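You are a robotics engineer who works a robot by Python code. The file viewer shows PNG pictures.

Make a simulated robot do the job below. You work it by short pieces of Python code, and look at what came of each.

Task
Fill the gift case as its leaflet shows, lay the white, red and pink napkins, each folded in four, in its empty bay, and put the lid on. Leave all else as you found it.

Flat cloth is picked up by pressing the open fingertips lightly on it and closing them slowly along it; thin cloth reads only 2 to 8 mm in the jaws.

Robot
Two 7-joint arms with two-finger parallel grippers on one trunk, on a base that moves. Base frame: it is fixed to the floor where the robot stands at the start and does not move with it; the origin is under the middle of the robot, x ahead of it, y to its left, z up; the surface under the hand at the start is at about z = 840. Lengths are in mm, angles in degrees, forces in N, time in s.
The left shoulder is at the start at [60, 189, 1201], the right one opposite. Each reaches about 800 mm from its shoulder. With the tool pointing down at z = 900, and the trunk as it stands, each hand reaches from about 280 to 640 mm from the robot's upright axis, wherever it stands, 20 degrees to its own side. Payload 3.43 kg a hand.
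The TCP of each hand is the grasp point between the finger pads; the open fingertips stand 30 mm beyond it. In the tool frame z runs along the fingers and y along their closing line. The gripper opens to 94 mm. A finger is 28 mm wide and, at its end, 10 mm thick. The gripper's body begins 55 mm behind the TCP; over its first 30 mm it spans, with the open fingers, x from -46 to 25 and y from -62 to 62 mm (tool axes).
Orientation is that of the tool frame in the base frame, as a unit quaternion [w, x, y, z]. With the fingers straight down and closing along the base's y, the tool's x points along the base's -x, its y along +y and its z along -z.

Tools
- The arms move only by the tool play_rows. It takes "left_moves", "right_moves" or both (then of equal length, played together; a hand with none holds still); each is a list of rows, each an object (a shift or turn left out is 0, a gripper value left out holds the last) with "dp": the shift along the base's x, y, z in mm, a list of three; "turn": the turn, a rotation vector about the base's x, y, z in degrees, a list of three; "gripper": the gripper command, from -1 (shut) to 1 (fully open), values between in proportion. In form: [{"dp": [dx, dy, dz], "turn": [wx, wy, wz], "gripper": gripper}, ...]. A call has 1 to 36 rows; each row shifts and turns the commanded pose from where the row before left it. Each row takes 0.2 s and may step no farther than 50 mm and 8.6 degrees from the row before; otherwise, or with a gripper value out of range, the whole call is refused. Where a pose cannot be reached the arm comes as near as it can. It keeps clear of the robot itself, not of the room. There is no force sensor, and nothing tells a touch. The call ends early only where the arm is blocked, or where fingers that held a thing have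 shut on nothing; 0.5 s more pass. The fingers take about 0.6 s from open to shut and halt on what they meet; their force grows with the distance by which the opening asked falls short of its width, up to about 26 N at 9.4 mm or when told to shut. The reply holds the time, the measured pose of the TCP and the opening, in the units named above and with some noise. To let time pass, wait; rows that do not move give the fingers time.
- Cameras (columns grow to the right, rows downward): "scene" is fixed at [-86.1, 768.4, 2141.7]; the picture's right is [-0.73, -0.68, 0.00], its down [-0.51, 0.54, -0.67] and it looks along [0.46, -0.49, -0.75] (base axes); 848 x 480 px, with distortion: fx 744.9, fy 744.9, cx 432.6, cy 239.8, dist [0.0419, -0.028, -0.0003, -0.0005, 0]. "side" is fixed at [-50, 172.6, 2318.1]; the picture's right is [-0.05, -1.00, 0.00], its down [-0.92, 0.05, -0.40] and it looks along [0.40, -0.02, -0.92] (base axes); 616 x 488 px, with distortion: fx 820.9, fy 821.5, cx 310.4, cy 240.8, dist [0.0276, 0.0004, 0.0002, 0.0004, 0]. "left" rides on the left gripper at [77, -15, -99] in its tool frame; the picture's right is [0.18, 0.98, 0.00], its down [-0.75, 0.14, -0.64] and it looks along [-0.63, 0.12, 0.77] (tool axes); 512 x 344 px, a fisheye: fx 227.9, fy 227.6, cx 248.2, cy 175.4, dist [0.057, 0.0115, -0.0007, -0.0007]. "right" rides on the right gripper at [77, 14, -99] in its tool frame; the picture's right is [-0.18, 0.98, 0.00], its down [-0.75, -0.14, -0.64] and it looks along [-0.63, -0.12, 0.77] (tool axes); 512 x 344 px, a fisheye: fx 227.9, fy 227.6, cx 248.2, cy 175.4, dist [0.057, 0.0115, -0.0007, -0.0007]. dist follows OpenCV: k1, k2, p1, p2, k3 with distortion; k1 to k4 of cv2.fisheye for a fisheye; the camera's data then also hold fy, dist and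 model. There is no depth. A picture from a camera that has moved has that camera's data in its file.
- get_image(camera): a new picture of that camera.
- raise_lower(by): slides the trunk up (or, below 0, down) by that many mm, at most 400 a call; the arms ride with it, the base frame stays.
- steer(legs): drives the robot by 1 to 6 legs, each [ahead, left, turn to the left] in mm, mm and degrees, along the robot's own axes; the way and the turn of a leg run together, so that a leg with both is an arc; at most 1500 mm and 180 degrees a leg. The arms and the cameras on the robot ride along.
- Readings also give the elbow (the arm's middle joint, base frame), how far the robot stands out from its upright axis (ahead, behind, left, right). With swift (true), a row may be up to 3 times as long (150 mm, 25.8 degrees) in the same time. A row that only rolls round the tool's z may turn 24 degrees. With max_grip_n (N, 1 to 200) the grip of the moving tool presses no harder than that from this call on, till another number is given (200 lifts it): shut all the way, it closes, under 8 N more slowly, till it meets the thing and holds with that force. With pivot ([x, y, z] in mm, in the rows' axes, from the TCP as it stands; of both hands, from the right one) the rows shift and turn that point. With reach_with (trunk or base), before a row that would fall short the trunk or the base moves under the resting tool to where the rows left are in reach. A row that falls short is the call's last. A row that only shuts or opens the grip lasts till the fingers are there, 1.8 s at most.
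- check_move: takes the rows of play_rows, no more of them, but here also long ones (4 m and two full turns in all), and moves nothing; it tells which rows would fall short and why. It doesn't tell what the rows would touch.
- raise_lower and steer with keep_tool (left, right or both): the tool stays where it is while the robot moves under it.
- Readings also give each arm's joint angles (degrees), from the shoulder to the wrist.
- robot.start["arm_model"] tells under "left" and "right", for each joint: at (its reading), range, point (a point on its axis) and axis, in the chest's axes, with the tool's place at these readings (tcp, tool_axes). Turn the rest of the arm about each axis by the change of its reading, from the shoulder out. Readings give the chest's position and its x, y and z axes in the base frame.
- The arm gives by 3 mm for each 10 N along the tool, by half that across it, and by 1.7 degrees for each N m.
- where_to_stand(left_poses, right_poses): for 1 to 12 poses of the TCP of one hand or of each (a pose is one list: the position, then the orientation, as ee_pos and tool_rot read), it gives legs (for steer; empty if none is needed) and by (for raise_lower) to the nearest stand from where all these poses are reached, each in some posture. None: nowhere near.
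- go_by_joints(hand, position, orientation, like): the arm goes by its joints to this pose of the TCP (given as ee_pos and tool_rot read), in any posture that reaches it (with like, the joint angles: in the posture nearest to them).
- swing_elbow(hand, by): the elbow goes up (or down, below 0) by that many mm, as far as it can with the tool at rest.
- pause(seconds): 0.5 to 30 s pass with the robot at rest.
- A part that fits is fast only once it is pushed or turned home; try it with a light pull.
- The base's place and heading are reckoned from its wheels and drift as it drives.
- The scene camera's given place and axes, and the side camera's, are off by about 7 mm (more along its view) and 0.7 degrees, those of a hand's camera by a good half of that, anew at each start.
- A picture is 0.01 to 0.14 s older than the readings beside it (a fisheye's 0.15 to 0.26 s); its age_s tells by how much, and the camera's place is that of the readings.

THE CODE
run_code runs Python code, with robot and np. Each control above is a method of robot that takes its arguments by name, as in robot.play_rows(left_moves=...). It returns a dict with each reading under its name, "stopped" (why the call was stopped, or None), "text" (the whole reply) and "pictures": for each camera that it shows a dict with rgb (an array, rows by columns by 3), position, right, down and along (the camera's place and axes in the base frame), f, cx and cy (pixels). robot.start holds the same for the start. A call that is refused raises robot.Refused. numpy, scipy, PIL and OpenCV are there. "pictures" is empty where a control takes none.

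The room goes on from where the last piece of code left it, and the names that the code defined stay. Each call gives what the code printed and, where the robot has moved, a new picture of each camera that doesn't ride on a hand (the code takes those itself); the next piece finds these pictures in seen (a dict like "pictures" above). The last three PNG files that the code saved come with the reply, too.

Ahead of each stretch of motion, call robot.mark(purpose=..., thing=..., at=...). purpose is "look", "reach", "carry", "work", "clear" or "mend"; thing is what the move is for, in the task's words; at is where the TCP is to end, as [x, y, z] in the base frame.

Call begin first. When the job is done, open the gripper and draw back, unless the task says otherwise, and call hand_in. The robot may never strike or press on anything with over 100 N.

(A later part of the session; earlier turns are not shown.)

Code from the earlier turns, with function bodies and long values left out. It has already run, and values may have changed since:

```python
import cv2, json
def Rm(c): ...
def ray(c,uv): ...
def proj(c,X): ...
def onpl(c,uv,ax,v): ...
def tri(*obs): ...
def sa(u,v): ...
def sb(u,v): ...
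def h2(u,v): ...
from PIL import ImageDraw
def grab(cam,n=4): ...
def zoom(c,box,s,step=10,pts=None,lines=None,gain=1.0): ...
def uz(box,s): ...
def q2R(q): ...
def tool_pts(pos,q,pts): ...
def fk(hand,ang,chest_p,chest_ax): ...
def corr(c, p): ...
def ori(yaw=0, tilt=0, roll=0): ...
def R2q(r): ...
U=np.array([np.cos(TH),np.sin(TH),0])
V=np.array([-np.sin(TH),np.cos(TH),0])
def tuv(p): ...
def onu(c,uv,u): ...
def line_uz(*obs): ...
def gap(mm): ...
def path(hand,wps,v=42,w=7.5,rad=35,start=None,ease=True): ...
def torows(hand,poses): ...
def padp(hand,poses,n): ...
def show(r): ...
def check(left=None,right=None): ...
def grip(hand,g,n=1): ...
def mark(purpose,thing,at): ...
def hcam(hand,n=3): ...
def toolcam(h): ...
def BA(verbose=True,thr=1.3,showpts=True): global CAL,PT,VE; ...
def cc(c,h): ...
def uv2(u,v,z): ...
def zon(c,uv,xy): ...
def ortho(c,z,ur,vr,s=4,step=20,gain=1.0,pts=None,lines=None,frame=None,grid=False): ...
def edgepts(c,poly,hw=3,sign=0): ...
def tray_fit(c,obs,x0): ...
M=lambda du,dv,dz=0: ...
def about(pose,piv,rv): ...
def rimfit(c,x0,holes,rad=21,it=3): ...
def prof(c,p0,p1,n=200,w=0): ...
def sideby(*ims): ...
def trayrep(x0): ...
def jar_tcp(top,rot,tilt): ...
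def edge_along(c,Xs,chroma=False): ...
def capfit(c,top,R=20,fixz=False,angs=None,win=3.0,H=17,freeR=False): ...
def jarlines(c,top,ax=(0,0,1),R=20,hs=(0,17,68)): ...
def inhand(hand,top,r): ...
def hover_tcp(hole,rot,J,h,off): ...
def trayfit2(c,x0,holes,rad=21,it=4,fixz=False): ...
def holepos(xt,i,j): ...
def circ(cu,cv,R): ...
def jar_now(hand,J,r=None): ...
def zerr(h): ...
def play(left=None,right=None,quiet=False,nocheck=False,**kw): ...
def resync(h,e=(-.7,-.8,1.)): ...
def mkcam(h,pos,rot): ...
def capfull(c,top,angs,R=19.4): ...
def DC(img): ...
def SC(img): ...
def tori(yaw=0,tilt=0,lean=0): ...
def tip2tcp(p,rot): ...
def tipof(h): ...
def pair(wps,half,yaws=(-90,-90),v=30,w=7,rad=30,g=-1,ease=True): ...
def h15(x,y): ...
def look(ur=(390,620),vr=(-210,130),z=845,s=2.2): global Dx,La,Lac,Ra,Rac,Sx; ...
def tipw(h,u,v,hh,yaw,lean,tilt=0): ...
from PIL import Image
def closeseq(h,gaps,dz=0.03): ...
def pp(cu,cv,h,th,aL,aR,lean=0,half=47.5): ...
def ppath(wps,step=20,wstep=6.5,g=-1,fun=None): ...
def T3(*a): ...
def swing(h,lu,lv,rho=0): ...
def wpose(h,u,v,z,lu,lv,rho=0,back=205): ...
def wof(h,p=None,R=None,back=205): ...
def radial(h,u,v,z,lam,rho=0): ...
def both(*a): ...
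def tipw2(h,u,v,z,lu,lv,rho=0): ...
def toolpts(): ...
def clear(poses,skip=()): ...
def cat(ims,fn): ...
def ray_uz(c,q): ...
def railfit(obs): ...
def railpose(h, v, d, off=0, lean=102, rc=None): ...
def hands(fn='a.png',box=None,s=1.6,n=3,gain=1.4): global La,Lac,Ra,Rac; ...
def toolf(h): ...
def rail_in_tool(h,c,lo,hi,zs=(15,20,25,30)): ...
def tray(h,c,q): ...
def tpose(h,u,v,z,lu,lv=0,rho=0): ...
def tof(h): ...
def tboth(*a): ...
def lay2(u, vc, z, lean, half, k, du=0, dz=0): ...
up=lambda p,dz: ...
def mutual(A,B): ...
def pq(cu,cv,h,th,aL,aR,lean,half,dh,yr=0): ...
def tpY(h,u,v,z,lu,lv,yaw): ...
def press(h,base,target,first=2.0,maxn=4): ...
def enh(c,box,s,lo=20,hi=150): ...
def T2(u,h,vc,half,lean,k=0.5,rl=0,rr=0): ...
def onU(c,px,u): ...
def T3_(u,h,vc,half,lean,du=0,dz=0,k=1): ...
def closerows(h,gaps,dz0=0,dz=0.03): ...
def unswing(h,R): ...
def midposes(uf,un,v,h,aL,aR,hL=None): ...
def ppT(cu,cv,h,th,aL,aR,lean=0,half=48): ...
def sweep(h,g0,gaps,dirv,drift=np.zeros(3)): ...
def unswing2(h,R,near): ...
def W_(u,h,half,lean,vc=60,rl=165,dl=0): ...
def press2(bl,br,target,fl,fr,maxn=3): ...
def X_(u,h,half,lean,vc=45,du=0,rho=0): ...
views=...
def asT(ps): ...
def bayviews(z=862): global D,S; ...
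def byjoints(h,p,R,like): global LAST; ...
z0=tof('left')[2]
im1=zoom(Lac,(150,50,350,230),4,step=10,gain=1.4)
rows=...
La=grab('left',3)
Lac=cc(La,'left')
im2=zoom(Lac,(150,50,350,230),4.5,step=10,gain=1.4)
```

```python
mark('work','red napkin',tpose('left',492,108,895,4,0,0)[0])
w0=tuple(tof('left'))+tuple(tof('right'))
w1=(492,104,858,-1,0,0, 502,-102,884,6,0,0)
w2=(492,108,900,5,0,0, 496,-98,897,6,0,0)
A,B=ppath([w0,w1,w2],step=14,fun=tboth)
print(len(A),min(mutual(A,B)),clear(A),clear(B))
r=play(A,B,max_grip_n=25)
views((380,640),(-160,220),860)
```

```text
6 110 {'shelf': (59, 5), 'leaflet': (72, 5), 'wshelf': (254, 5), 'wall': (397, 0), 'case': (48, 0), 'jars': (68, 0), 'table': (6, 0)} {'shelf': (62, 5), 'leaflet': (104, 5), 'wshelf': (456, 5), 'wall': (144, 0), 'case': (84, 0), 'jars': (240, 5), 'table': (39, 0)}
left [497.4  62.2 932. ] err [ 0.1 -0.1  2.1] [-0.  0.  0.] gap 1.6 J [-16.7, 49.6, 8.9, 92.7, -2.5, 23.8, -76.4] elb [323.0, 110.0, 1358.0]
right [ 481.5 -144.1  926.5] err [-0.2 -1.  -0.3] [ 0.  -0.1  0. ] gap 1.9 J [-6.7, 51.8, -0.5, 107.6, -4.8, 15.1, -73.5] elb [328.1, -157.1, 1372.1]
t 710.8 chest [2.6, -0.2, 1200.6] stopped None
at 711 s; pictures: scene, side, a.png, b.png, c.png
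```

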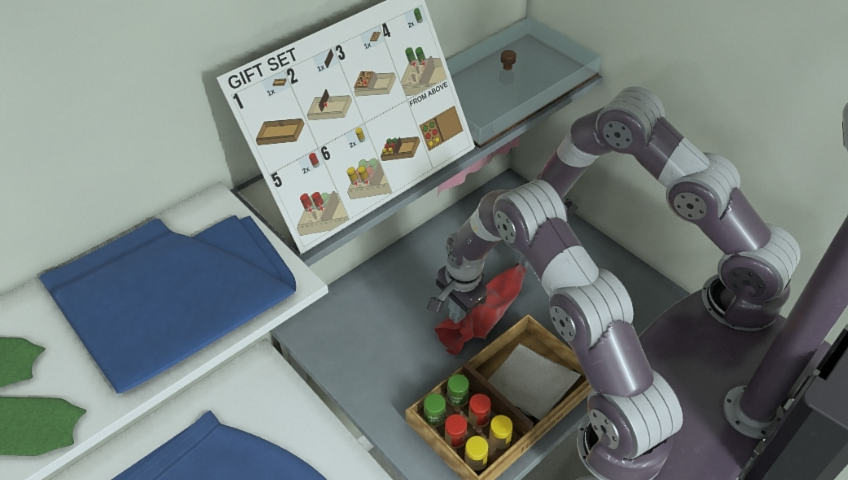

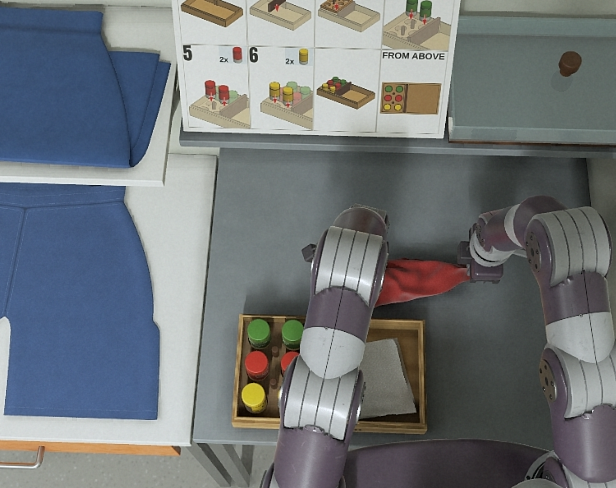

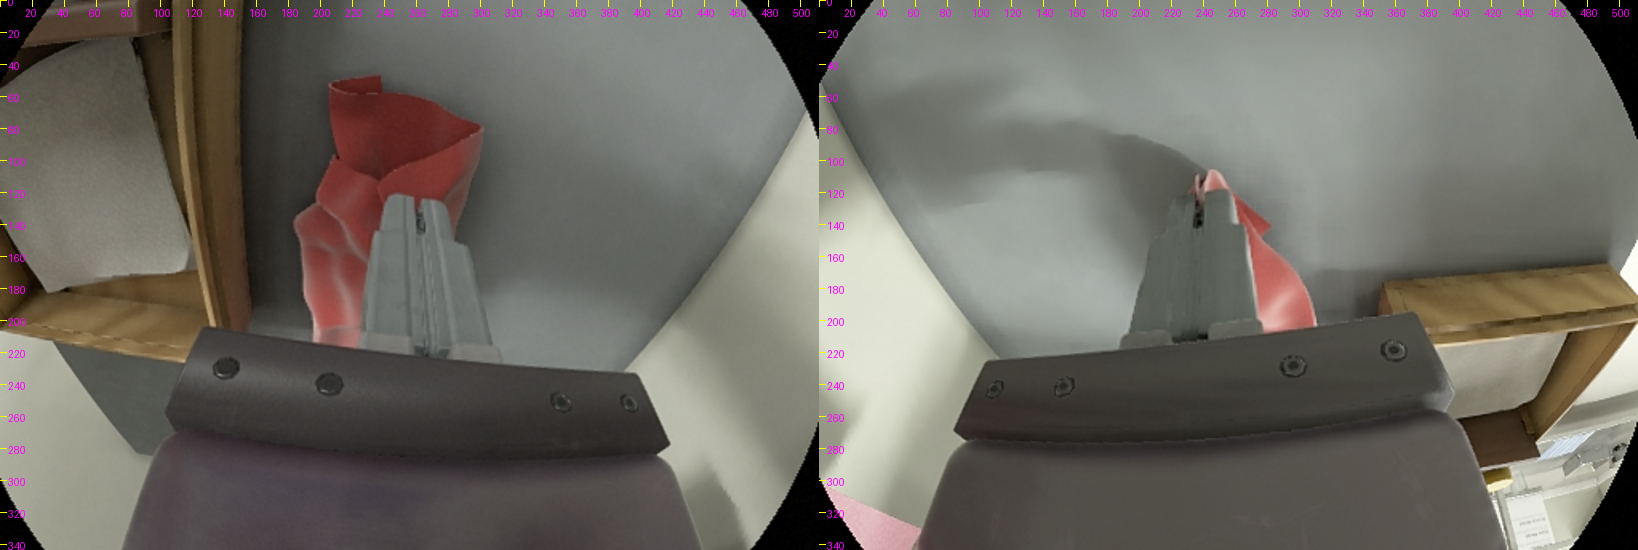

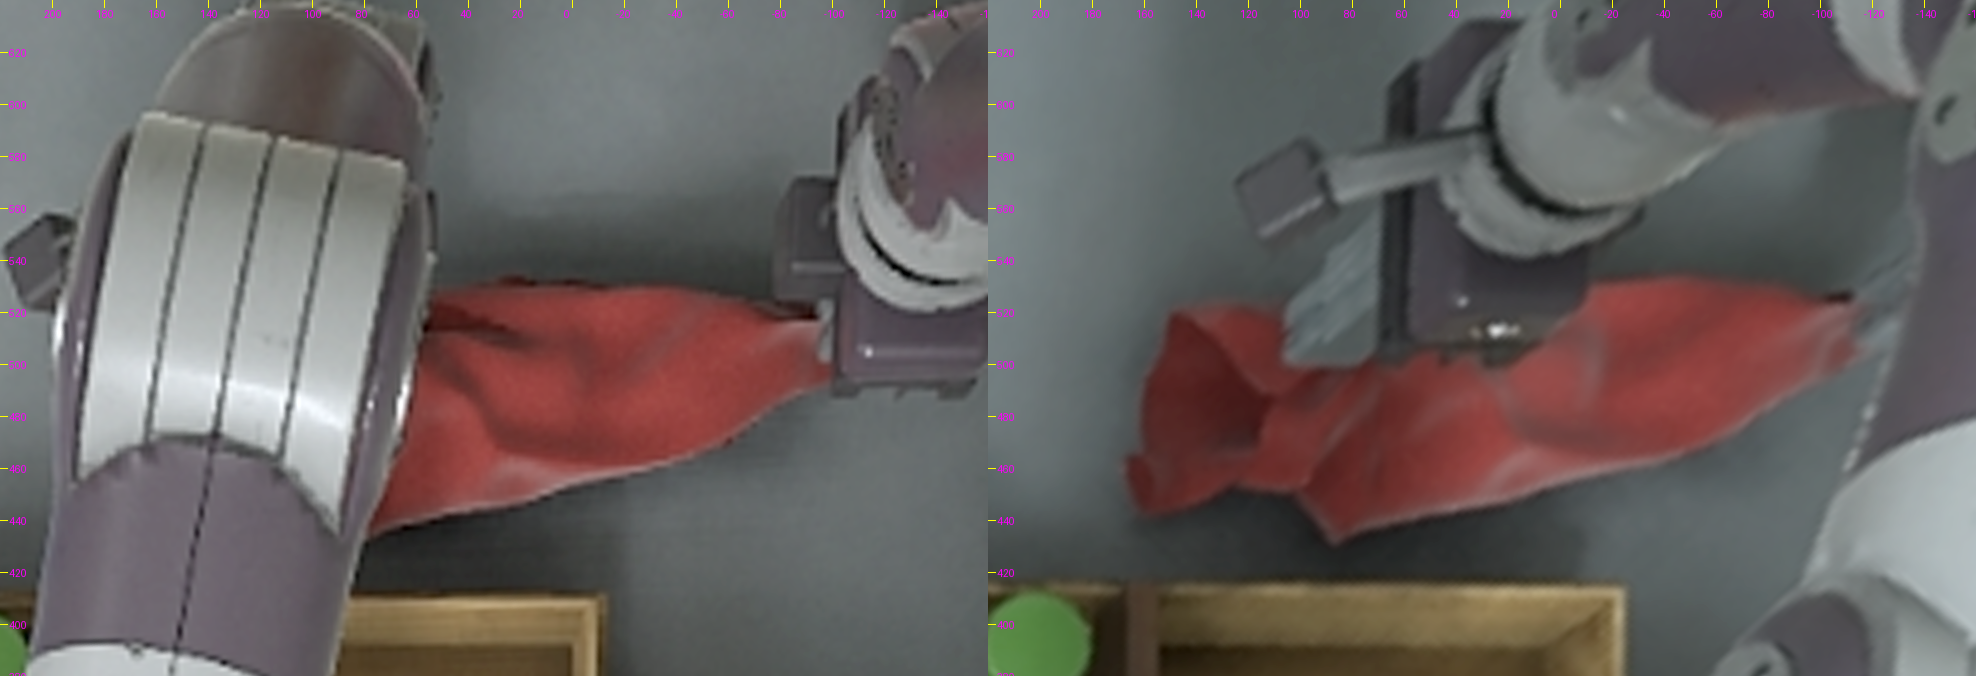

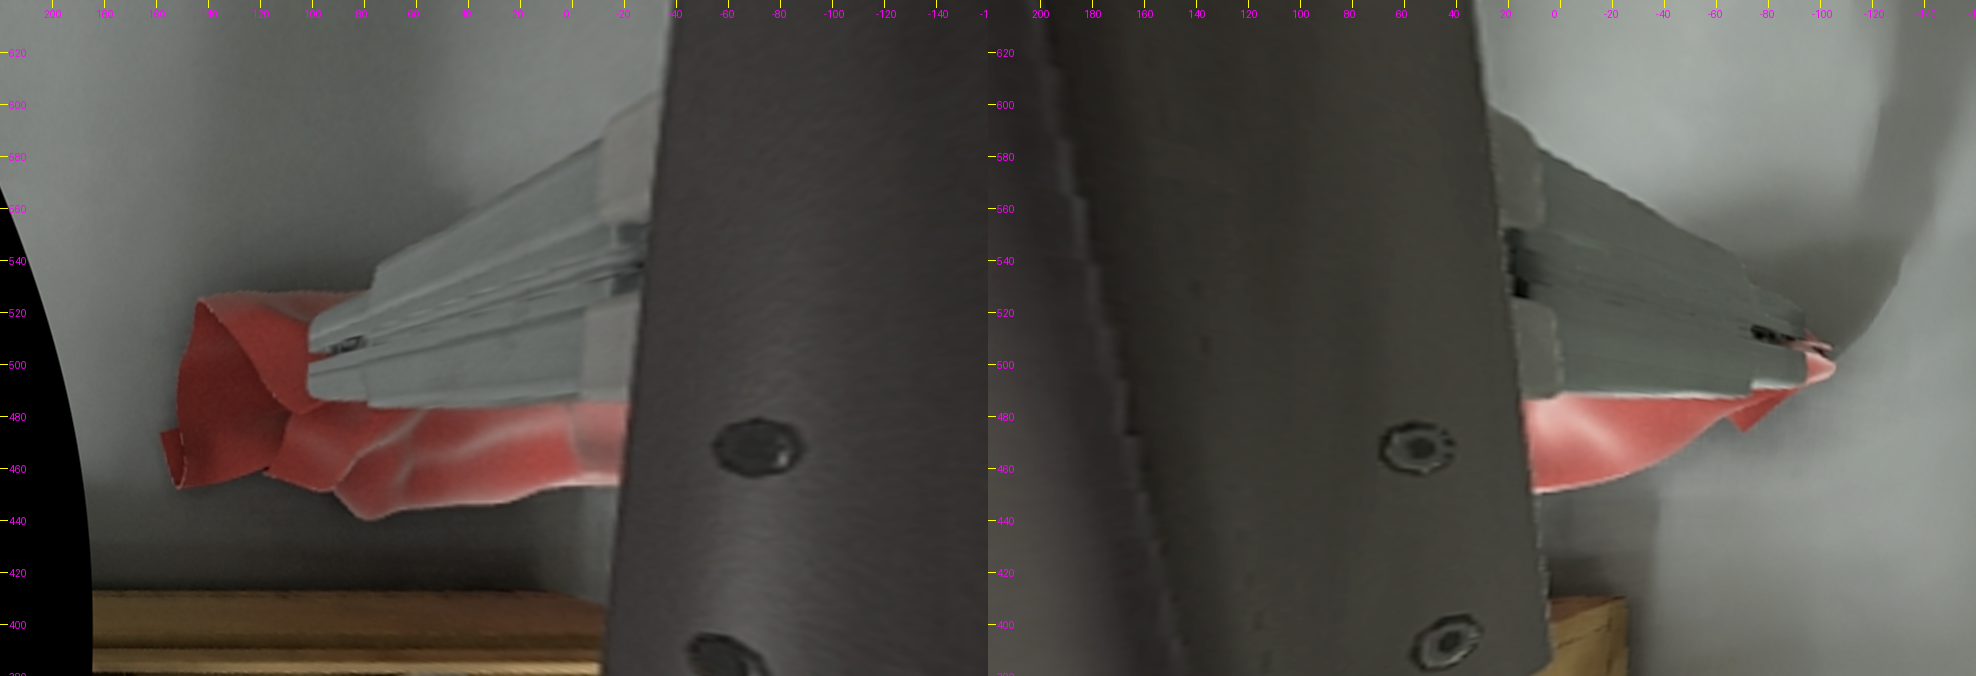

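```python
w0=tuple(tof('left'))+tuple(tof('right'))
w1=X_(478,120,104,10,vc=22)
w2=X_(458,190,106,9,vc=38)
A,B=ppath([w0,w1,w2],step=24,fun=tboth)
print(len(A),min(mutual(A,B)),clear(A),clear(B)); print(check(A,B)[:200])
mark('work','red napkin',A[-1][0])
r=play(A,B,max_grip_n=25)
hands('a.png')
S=SC(grab('scene',4)); D=DC(grab('side',4))
cat([zoom(S,(400,200,560,380),5,step=20,gain=1.3),zoom(D,(300,200,480,380),5,step=20,gain=1.3)],'b.png')
```

```text
8 110 {'shelf': (57, 1), 'leaflet': (64, 1), 'wshelf': (172, 7), 'wall': (403, 0), 'case': (63, 0), 'jars': (87, 2), 'table': (65, 0)} {'shelf': (58, 1), 'leaflet': (88, 7), 'wshelf': (422, 7), 'wall': (150, 0), 'case': (94, 1), 'jars': (239, 1), 'table': (61, 0)}
every row is in reach
left [ 464.9  101.7 1064.8] err [0.2 0.2 1.7] [0.  0.2 0. ] gap 1.6 J [-12.7, 25.9, 7.1, 108.4, -2.3, 29.8, -80.7] elb [240.1, 148.2, 1458.0]
right [ 444.4 -110.3 1059.5] err [-0.7 -0.7  0.4] [-0.2 -0.2  0.1] gap 1.9 J [-13.2, 29.3, -3.4, 119.9, -7.0, 25.6, -65.5] elb [234.1, -148.0, 1467.0]
t 712.9 chest [2.0, -0.1, 1200.8] stopped None
at 714 s; pictures: scene, side, a.png, b.png
```

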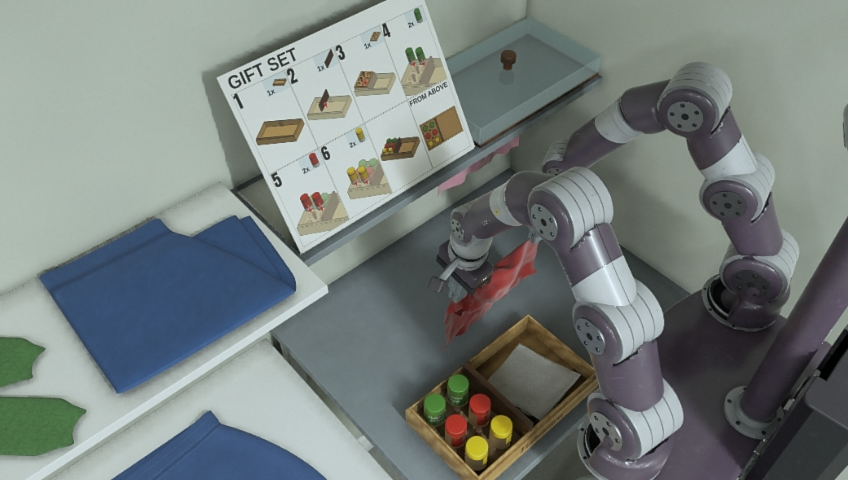

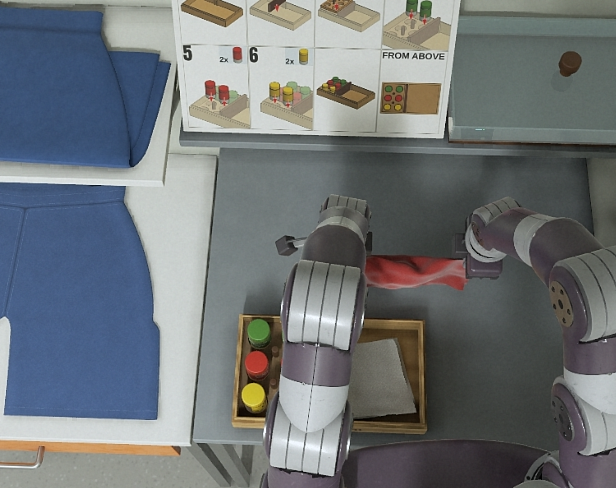

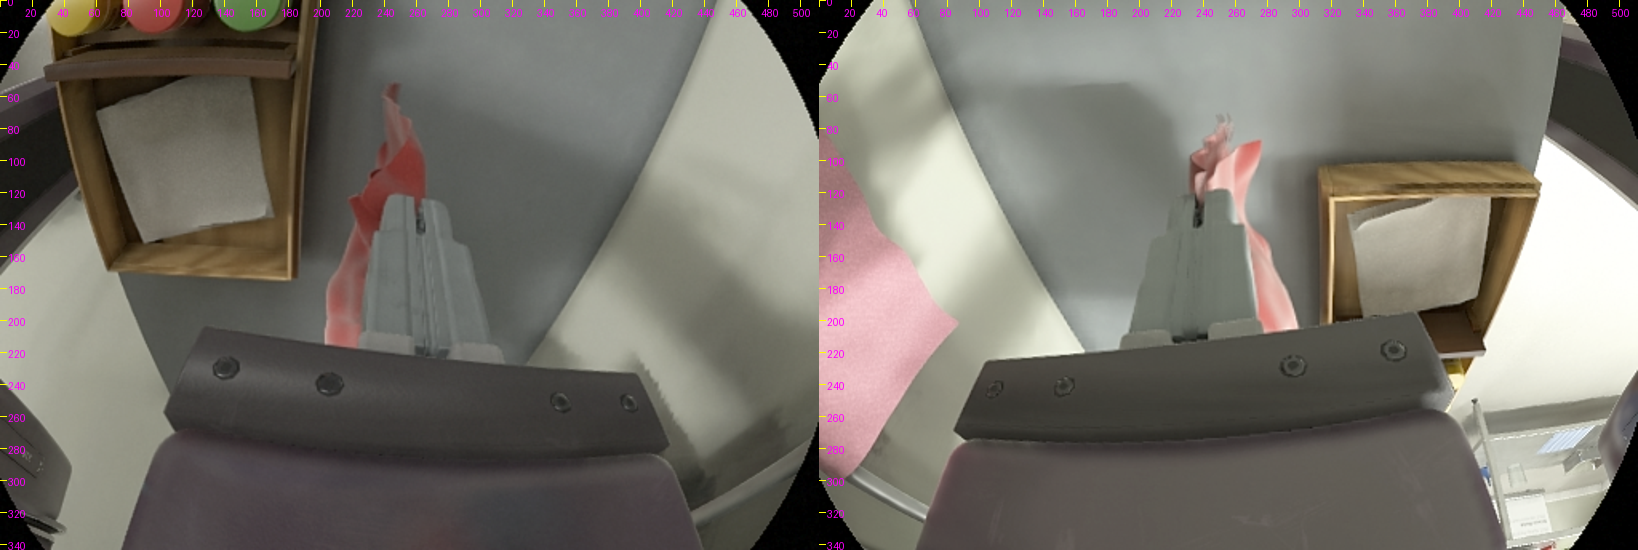

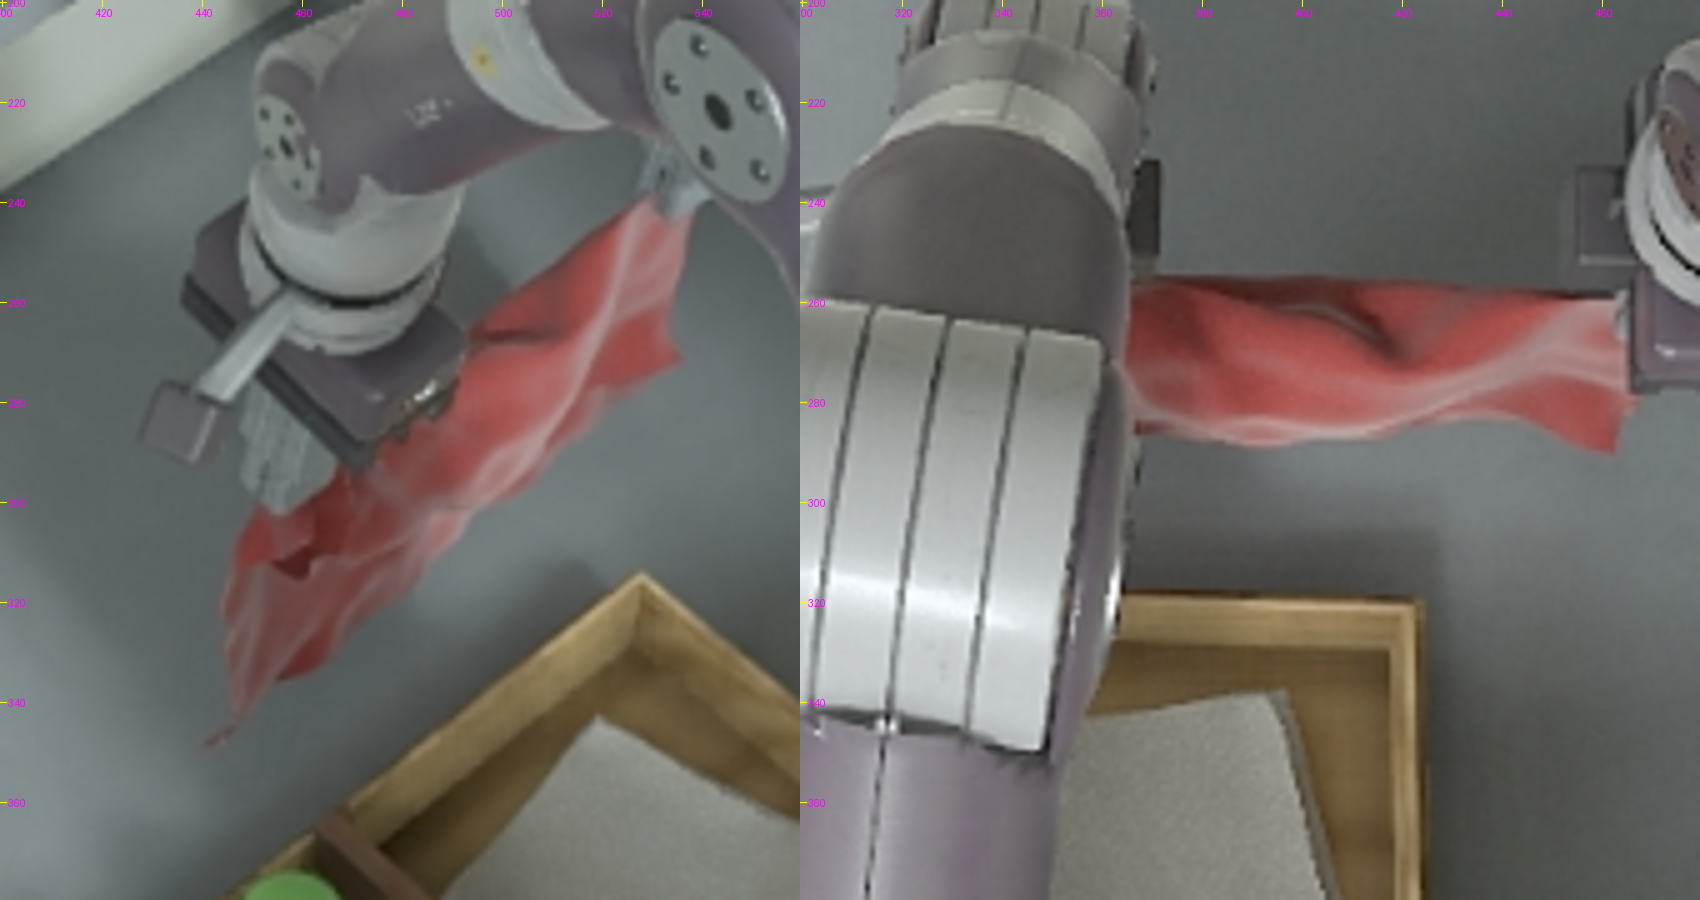

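```python
def front(c,u,vr,zr,s=3,gain=1.2,step=20):
    zs=zr[1]-(np.arange(int((zr[1]-zr[0])*s))+.5)/s;vs=vr[1]-(np.arange(int((vr[1]-vr[0])*s))+.5)/s
    zz,vv=np.meshgrid(zs,vs,indexing='ij');X=(u*U+vv[...,None]*V+zz[...,None]*np.array([0,0,1.])).reshape(-1,3)
    q=(X-c['position'])@Rm(c).T
    if c['model']=='fisheye': m=proj(c,X)
    else:
        x=q[:,0]/q[:,2];y=q[:,1]/q[:,2];r2=x*x+y*y;k=c['dist'];f=1+k[0]*r2+k[1]*r2*r2
        m=np.c_[c['cx']+c['f']*(x*f+2*k[2]*x*y+k[3]*(r2+2*x*x)),c['cy']+c['fy']*(y*f+k[2]*(r2+2*y*y)+2*k[3]*x*y)]
    m=m.reshape(len(zs),len(vs),2).astype('float32')
    rgb=cv2.remap(c['rgb'],m[...,0],m[...,1],cv2.INTER_CUBIC)
    rgb=(255*(rgb/255.)**(1/gain)).astype('uint8')
    im=Image.fromarray(rgb);d=ImageDraw.Draw(im,'RGBA')
    for v in range(-(-int(vr[0])//step)*step,int(vr[1]),step):
        x=(vr[1]-v)*s;d.line([(x,0),(x,7)],fill=(255,255,0));d.text((x-8,8),str(v),fill=(255,0,255))
    for z in range(-(-int(zr[0])//step)*step,int(zr[1]),step):
        y=(zr[1]-z)*s;d.line([(0,y),(7,y)],fill=(255,255,0));d.text((9,y-5),str(z),fill=(255,0,255))
    return im
S=SC(grab('scene',8)); D=DC(grab('side',8)); La=grab('left',6); Ra=grab('right',6); Lac=cc(La,'left'); Rac=cc(Ra,'right')
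cat([front(S,455,(-110,210),(830,1070)),front(D,455,(-110,210),(830,1070))],'a.png')
cat([zoom(Lac,(180,40,320,220),5,step=10,gain=1.3),zoom(Rac,(190,50,330,230),5,step=10,gain=1.1)],'b.png')
cat([zoom(S,(430,280,510,360),11,step=10,gain=1.3)],'c.png')
```

```text
at 714 s; pictures: a.png, b.png, c.png
```

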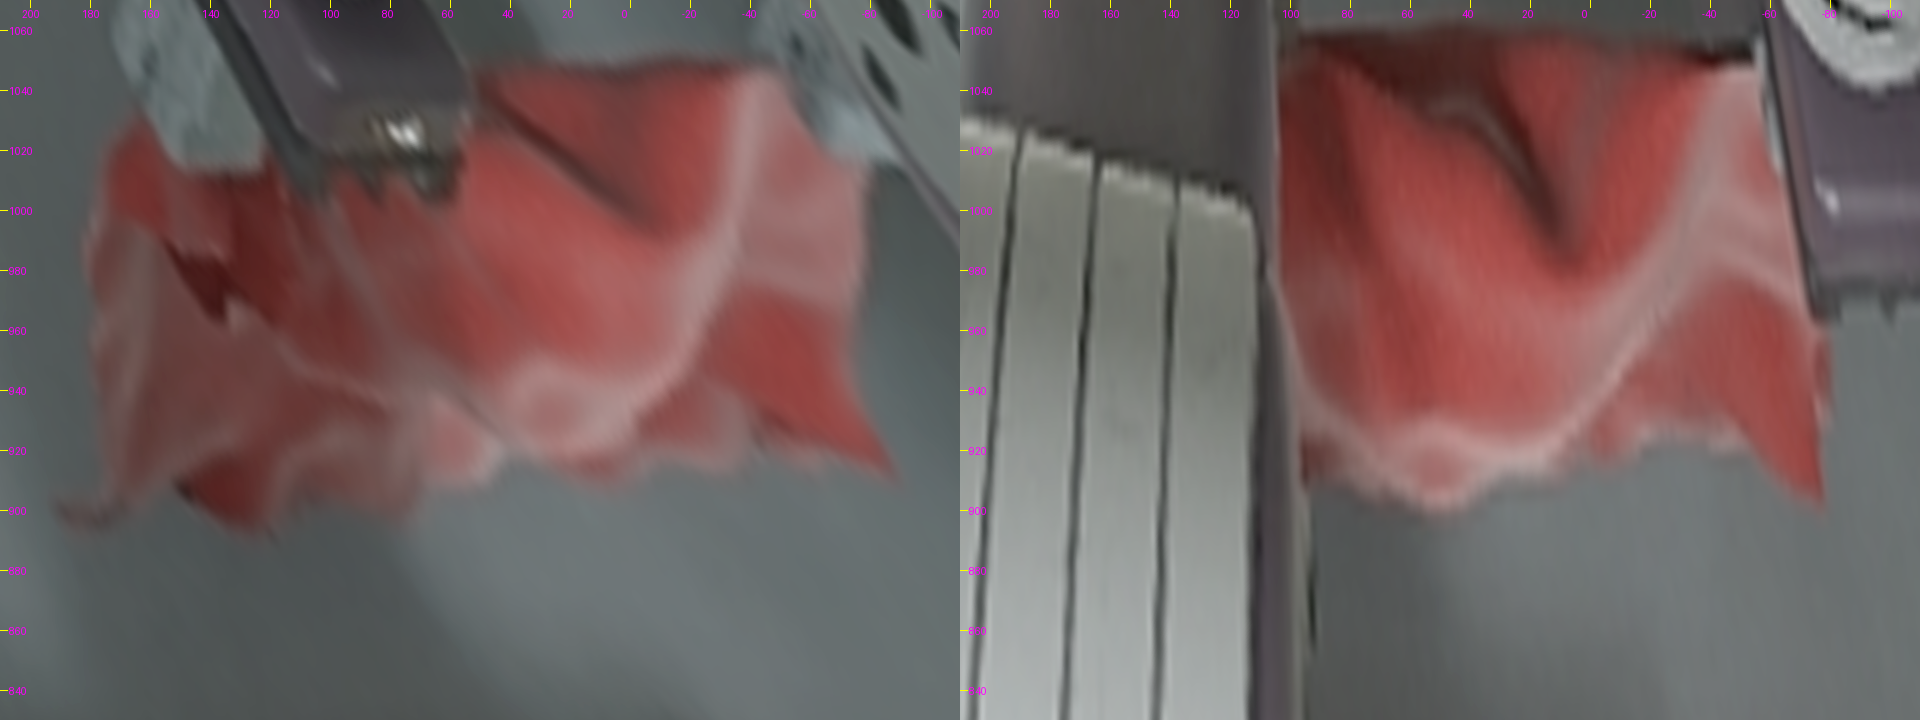

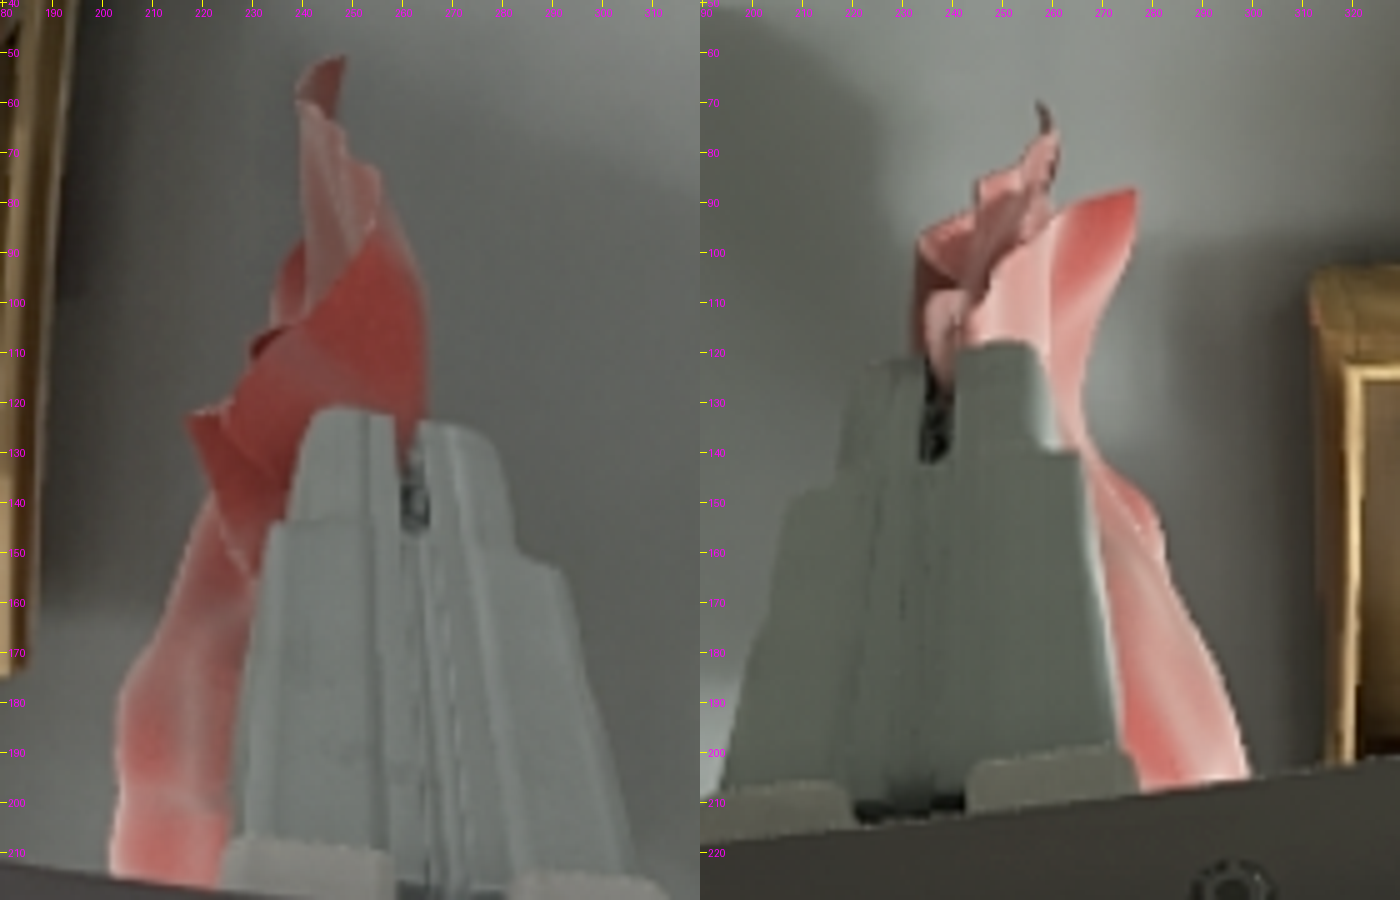

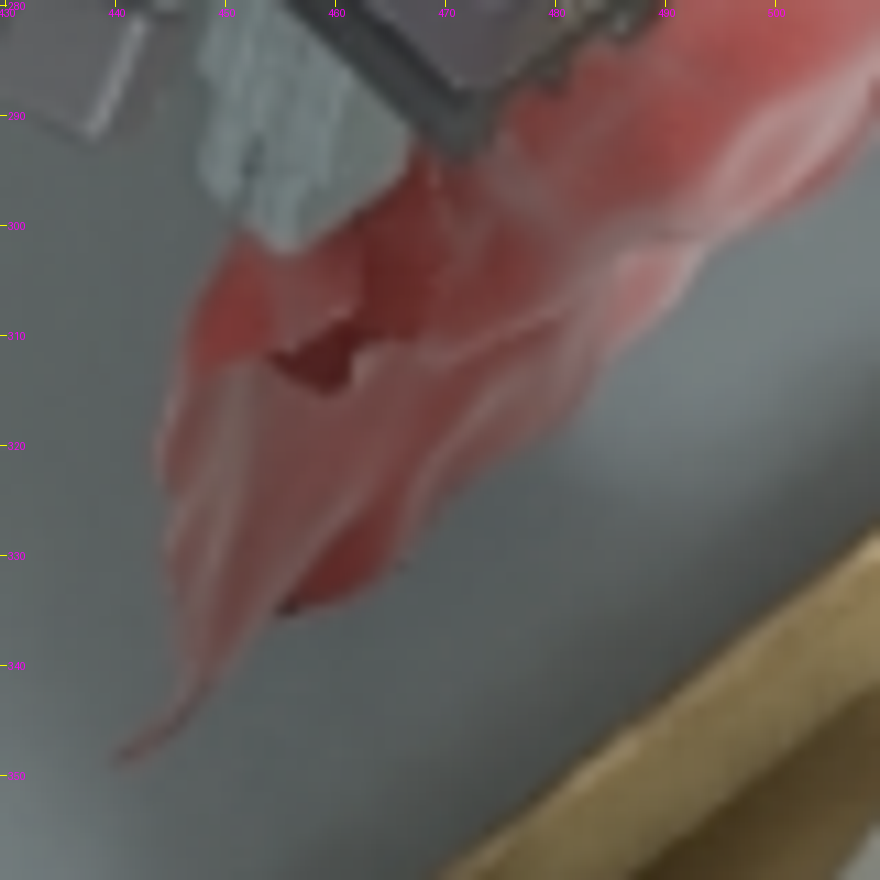

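```python
def T2(*a):
    r=tri(*a); return r
for nm,a in {'A':[(Lac,(248,52)),(S,(440.5,349))],'Aknee':[(Lac,(239,60)),(S,(447,343))],'C':[(Rac,(277,88)),(S,(535.7,271)),(D,(463,289.5))],'d1':[(Lac,(218,122)),(S,(462,308.5))],'d2':[(Lac,(230,110)),(S,(460,315))],'hem':[(Lac,(255,85)),(S,(447,314))]}.items():
    try:
        r=tri(a); print(nm, tuv(r[0]).round(0), r[1:])
    except Exception as e: print(nm,e)
print(tof('left'),tof('right'))
```

```text
A setting an array element with a sequence. The requested array has an inhomogeneous shape after 1 dimensions. The detected shape was (2,) + inhomogeneous part.
Aknee setting an array element with a sequence. The requested array has an inhomogeneous shape after 1 dimensions. The detected shape was (2,) + inhomogeneous part.
C too many values to unpack (expected 2)
d1 setting an array element with a sequence. The requested array has an inhomogeneous shape after 1 dimensions. The detected shape was (2,) + inhomogeneous part.
d2 setting an array element with a sequence. The requested array has an inhomogeneous shape after 1 dimensions. The detected shape was (2,) + inhomogeneous part.
hem setting an array element with a sequence. The requested array has an inhomogeneous shape after 1 dimensions. The detected shape was (2,) + inhomogeneous part.
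[ 458.   144.  1033.5    9.     0.     0. ] [ 458.   -68.  1029.5    9.     0.     0. ]
at 714 s; pictures: none, as the robot has not moved
```

```python
for nm,a in {'A':[(Lac,(248,52)),(S,(440.5,349))],'Aknee':[(Lac,(239,60)),(S,(447,343))],'C':[(Rac,(277,88)),(S,(535.7,271)),(D,(463,289.5))],'d1':[(Lac,(218,122)),(S,(462,308.5))],'d1b':[(Lac,(218,122)),(S,(467,311))],'d2':[(Lac,(230,110)),(S,(460,315))],'hem':[(Lac,(255,85)),(S,(447,314))]}.items():
    r=tri(*a); print(nm, tuv(r[0]).round(0), r[1].round(1))
```

```text
A [477. 169. 852.] [0.3 0.3]
Aknee [463. 164. 885.] [0.8 0.8]
C [442. -70. 942.] [1.  1.5 2.1]
d1 [ 433.  153. 1023.] [2.5 2.5]
d1b [436. 138. 996.] [1. 1.]
d2 [447. 143. 979.] [2.9 2.9]
hem [462. 167. 986.] [0. 0.]
at 714 s; pictures: none, as the robot has not moved
```

```python
seq=[X_(456,205,108,9,vc=40),X_(454,222,110,9,vc=42),X_(454,222,110,9,vc=42)]
P=[tboth(*s) for s in seq]
A=[(p[0][0],p[0][1],-1) for p in P];B=[(p[1][0],p[1][1],-1) for p in P]
print(clear(A),clear(B))
seq2=[X_(450,300,110,9,vc=42),X_(454,200,110,9,vc=42),X_(450,300,110,9,vc=42),X_(454,200,110,9,vc=42)]
P=[tboth(*s) for s in seq2]
A2=[(p[0][0],p[0][1],-1) for p in P];B2=[(p[1][0],p[1][1],-1) for p in P]
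print(clear(A2),clear(B2)); print(check(A+A2,B+B2))
```

```text
{'shelf': (57, 1), 'leaflet': (64, 2), 'wshelf': (156, 2), 'wall': (441, 0), 'case': (154, 0), 'jars': (137, 0), 'table': (205, 0)} {'shelf': (59, 2), 'leaflet': (68, 1), 'wshelf': (422, 2), 'wall': (178, 2), 'case': (157, 0), 'jars': (267, 0), 'table': (201, 0)}
{'shelf': (50, 0), 'leaflet': (50, 0), 'wshelf': (153, 0), 'wall': (445, 0), 'case': (149, 1), 'jars': (132, 3), 'table': (200, 1)} {'shelf': (50, 0), 'leaflet': (54, 2), 'wshelf': (422, 2), 'wall': (178, 3), 'case': (152, 3), 'jars': (265, 3), 'table': (196, 1)}
every row is in reach
at 714 s; pictures: scene, side
```

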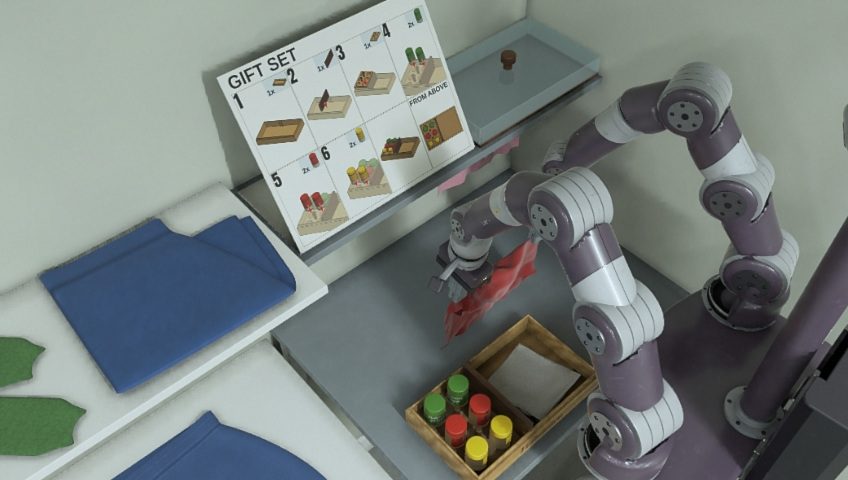

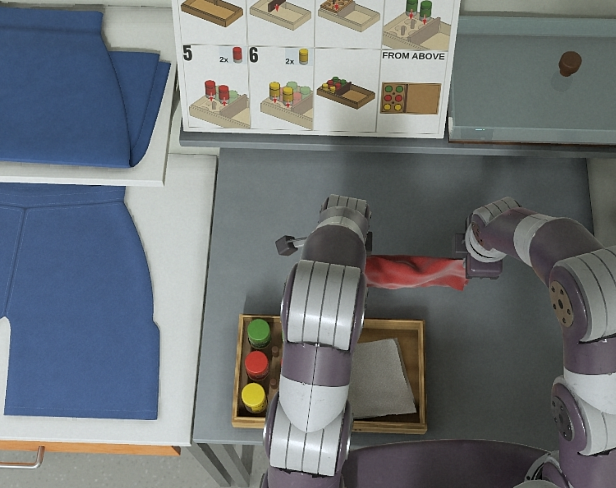

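```python
mark('mend','red napkin',tboth(*X_(446,215,110,9,vc=42))[0][0])
seq=[X_(454,198,107.5,9,vc=39),X_(449,210,109,9,vc=41),X_(446,215,110,9,vc=42)]
P=[tboth(*s) for s in seq]
A=[(p[0][0],p[0][1],-1) for p in P];B=[(p[1][0],p[1][1],-1) for p in P]
r=play(A,B,max_grip_n=25)
def hangviews(u=445,zr=(850,1090)):
    global S,D,La,Ra,Lac,Rac
    S=SC(grab('scene',6)); D=DC(grab('side',6)); La=grab('left',4); Ra=grab('right',4); Lac=cc(La,'left'); Rac=cc(Ra,'right')
    cat([front(S,u,(-110,210),zr),front(D,u,(-110,210),zr)],'a.png')
    cat([zoom(Lac,(180,40,320,220),4.5,step=10,gain=1.3),zoom(Rac,(190,50,330,230),4.5,step=10,gain=1.1)],'b.png')
hangviews()
```

```text
left [ 453.9  111.1 1089. ] err [0.4 0.5 0.9] [-0.1  0.1 -0.1] gap 1.6 J [-11.7, 21.6, 6.2, 110.9, -1.8, 32.4, -82.2] elb [220.0, 156.0, 1472.9]
right [ 432.9 -108.7 1084. ] err [-0.2 -0.2 -0.1] [-0.2 -0.2  0.1] gap 1.9 J [-13.9, 25.1, -4.4, 121.8, -6.5, 28.8, -65.5] elb [211.8, -150.9, 1481.0]
t 715.1 chest [1.9, -0.1, 1200.7] stopped None
at 716 s; pictures: scene, side, a.png, b.png
```

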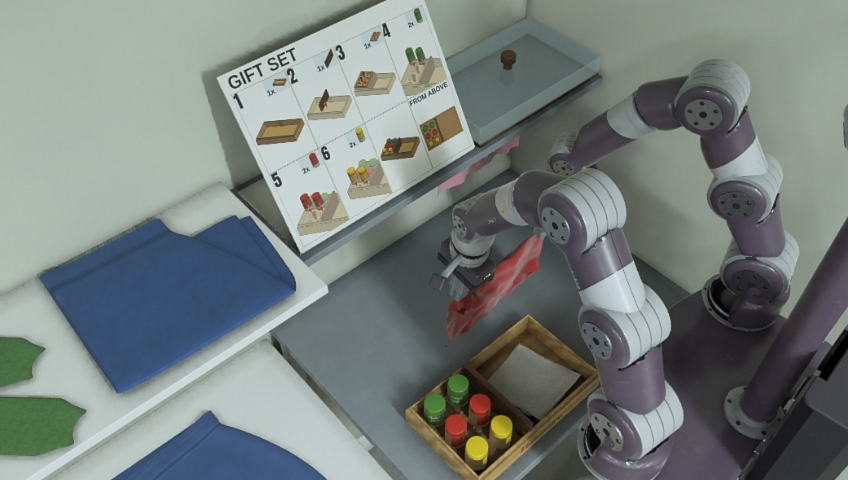

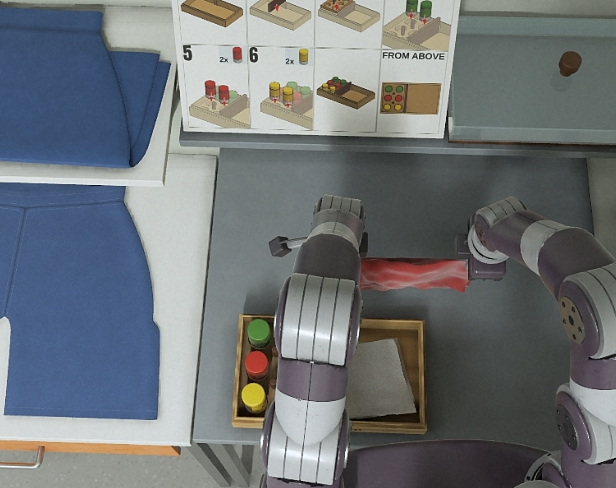

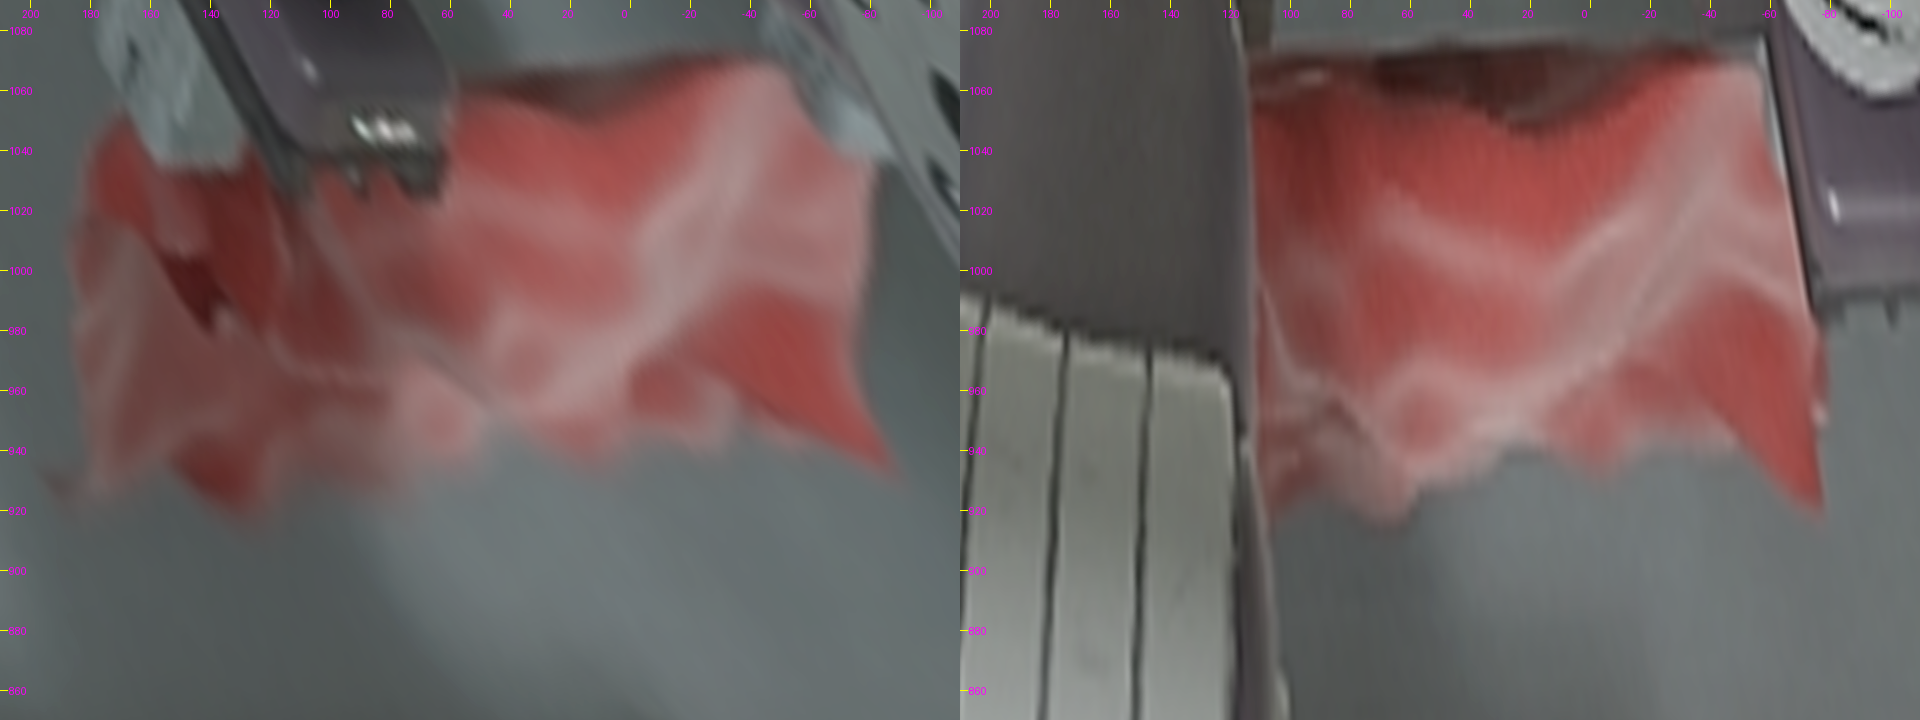

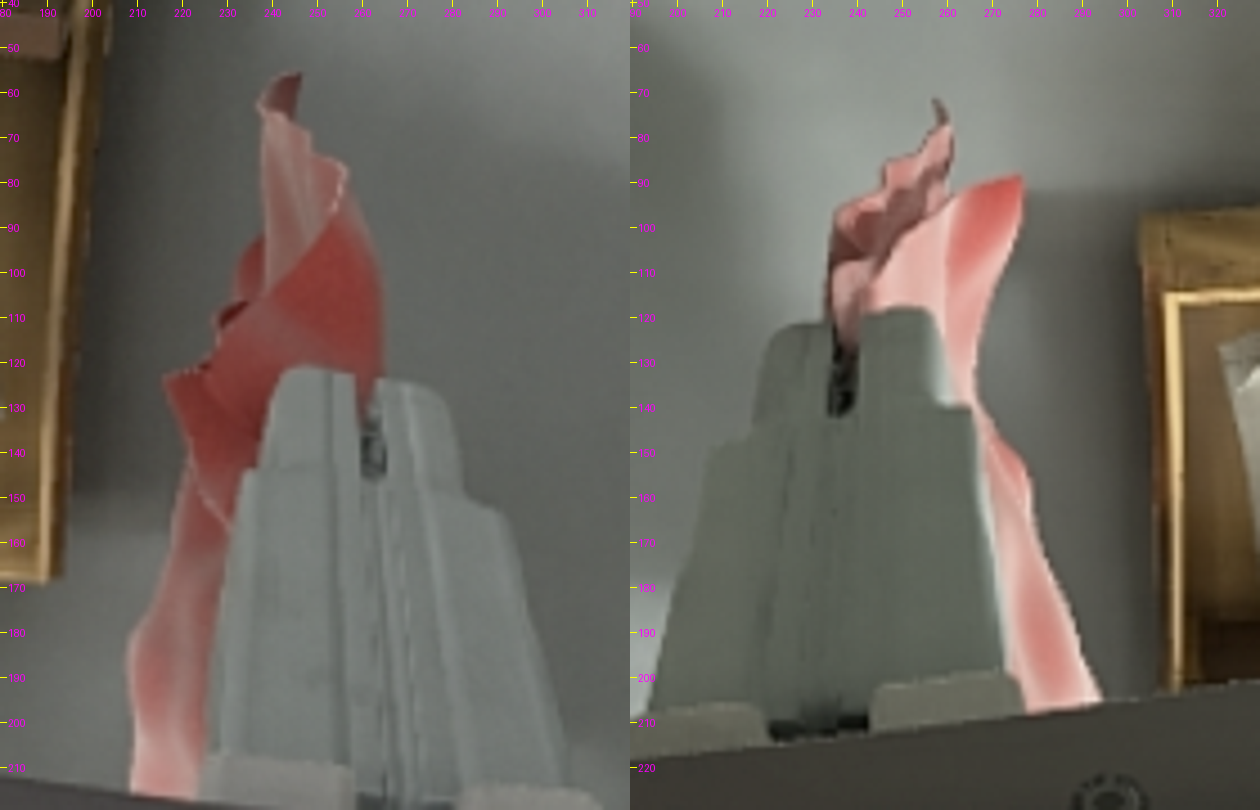

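```python
seq=[X_(440,240,108,9,vc=42),X_(425,320,108,9,vc=42),X_(450,200,108,9,vc=42),X_(425,320,108,9,vc=42),X_(450,200,108,9,vc=42),X_(446,215,109,9,vc=42)]
P=[tboth(*s) for s in seq]
A=[(p[0][0],p[0][1],-1) for p in P];B=[(p[1][0],p[1][1],-1) for p in P]
print(clear(A),clear(B),check(A,B))
r=play(A,B,max_grip_n=25,swift=True)
hangviews()
```

```text
{'shelf': (67, 5), 'leaflet': (70, 0), 'wshelf': (156, 0), 'wall': (443, 0), 'case': (149, 4), 'jars': (131, 4), 'table': (200, 2)} {'shelf': (68, 0), 'leaflet': (72, 0), 'wshelf': (420, 1), 'wall': (179, 5), 'case': (151, 4), 'jars': (262, 2), 'table': (196, 2)} every row is in reach
left [ 457.1  109.7 1087.3] err [ 3.7  0.1 -0.8] [ 0.   0.1 -0.1] gap 1.6 J [-11.8, 21.3, 8.1, 109.0, -1.8, 32.7, -82.1] elb [222.0, 154.9, 1470.0]
right [ 437.1 -108.1 1082.5] err [ 3.9 -0.6 -1.6] [-0.1  0.1  0.1] gap 1.9 J [-13.7, 24.5, -1.3, 118.9, -6.0, 29.6, -66.1] elb [214.9, -151.0, 1478.0]
t 718.1 chest [1.9, -0.1, 1200.8] stopped None
at 719 s; pictures: scene, side, a.png, b.png
```

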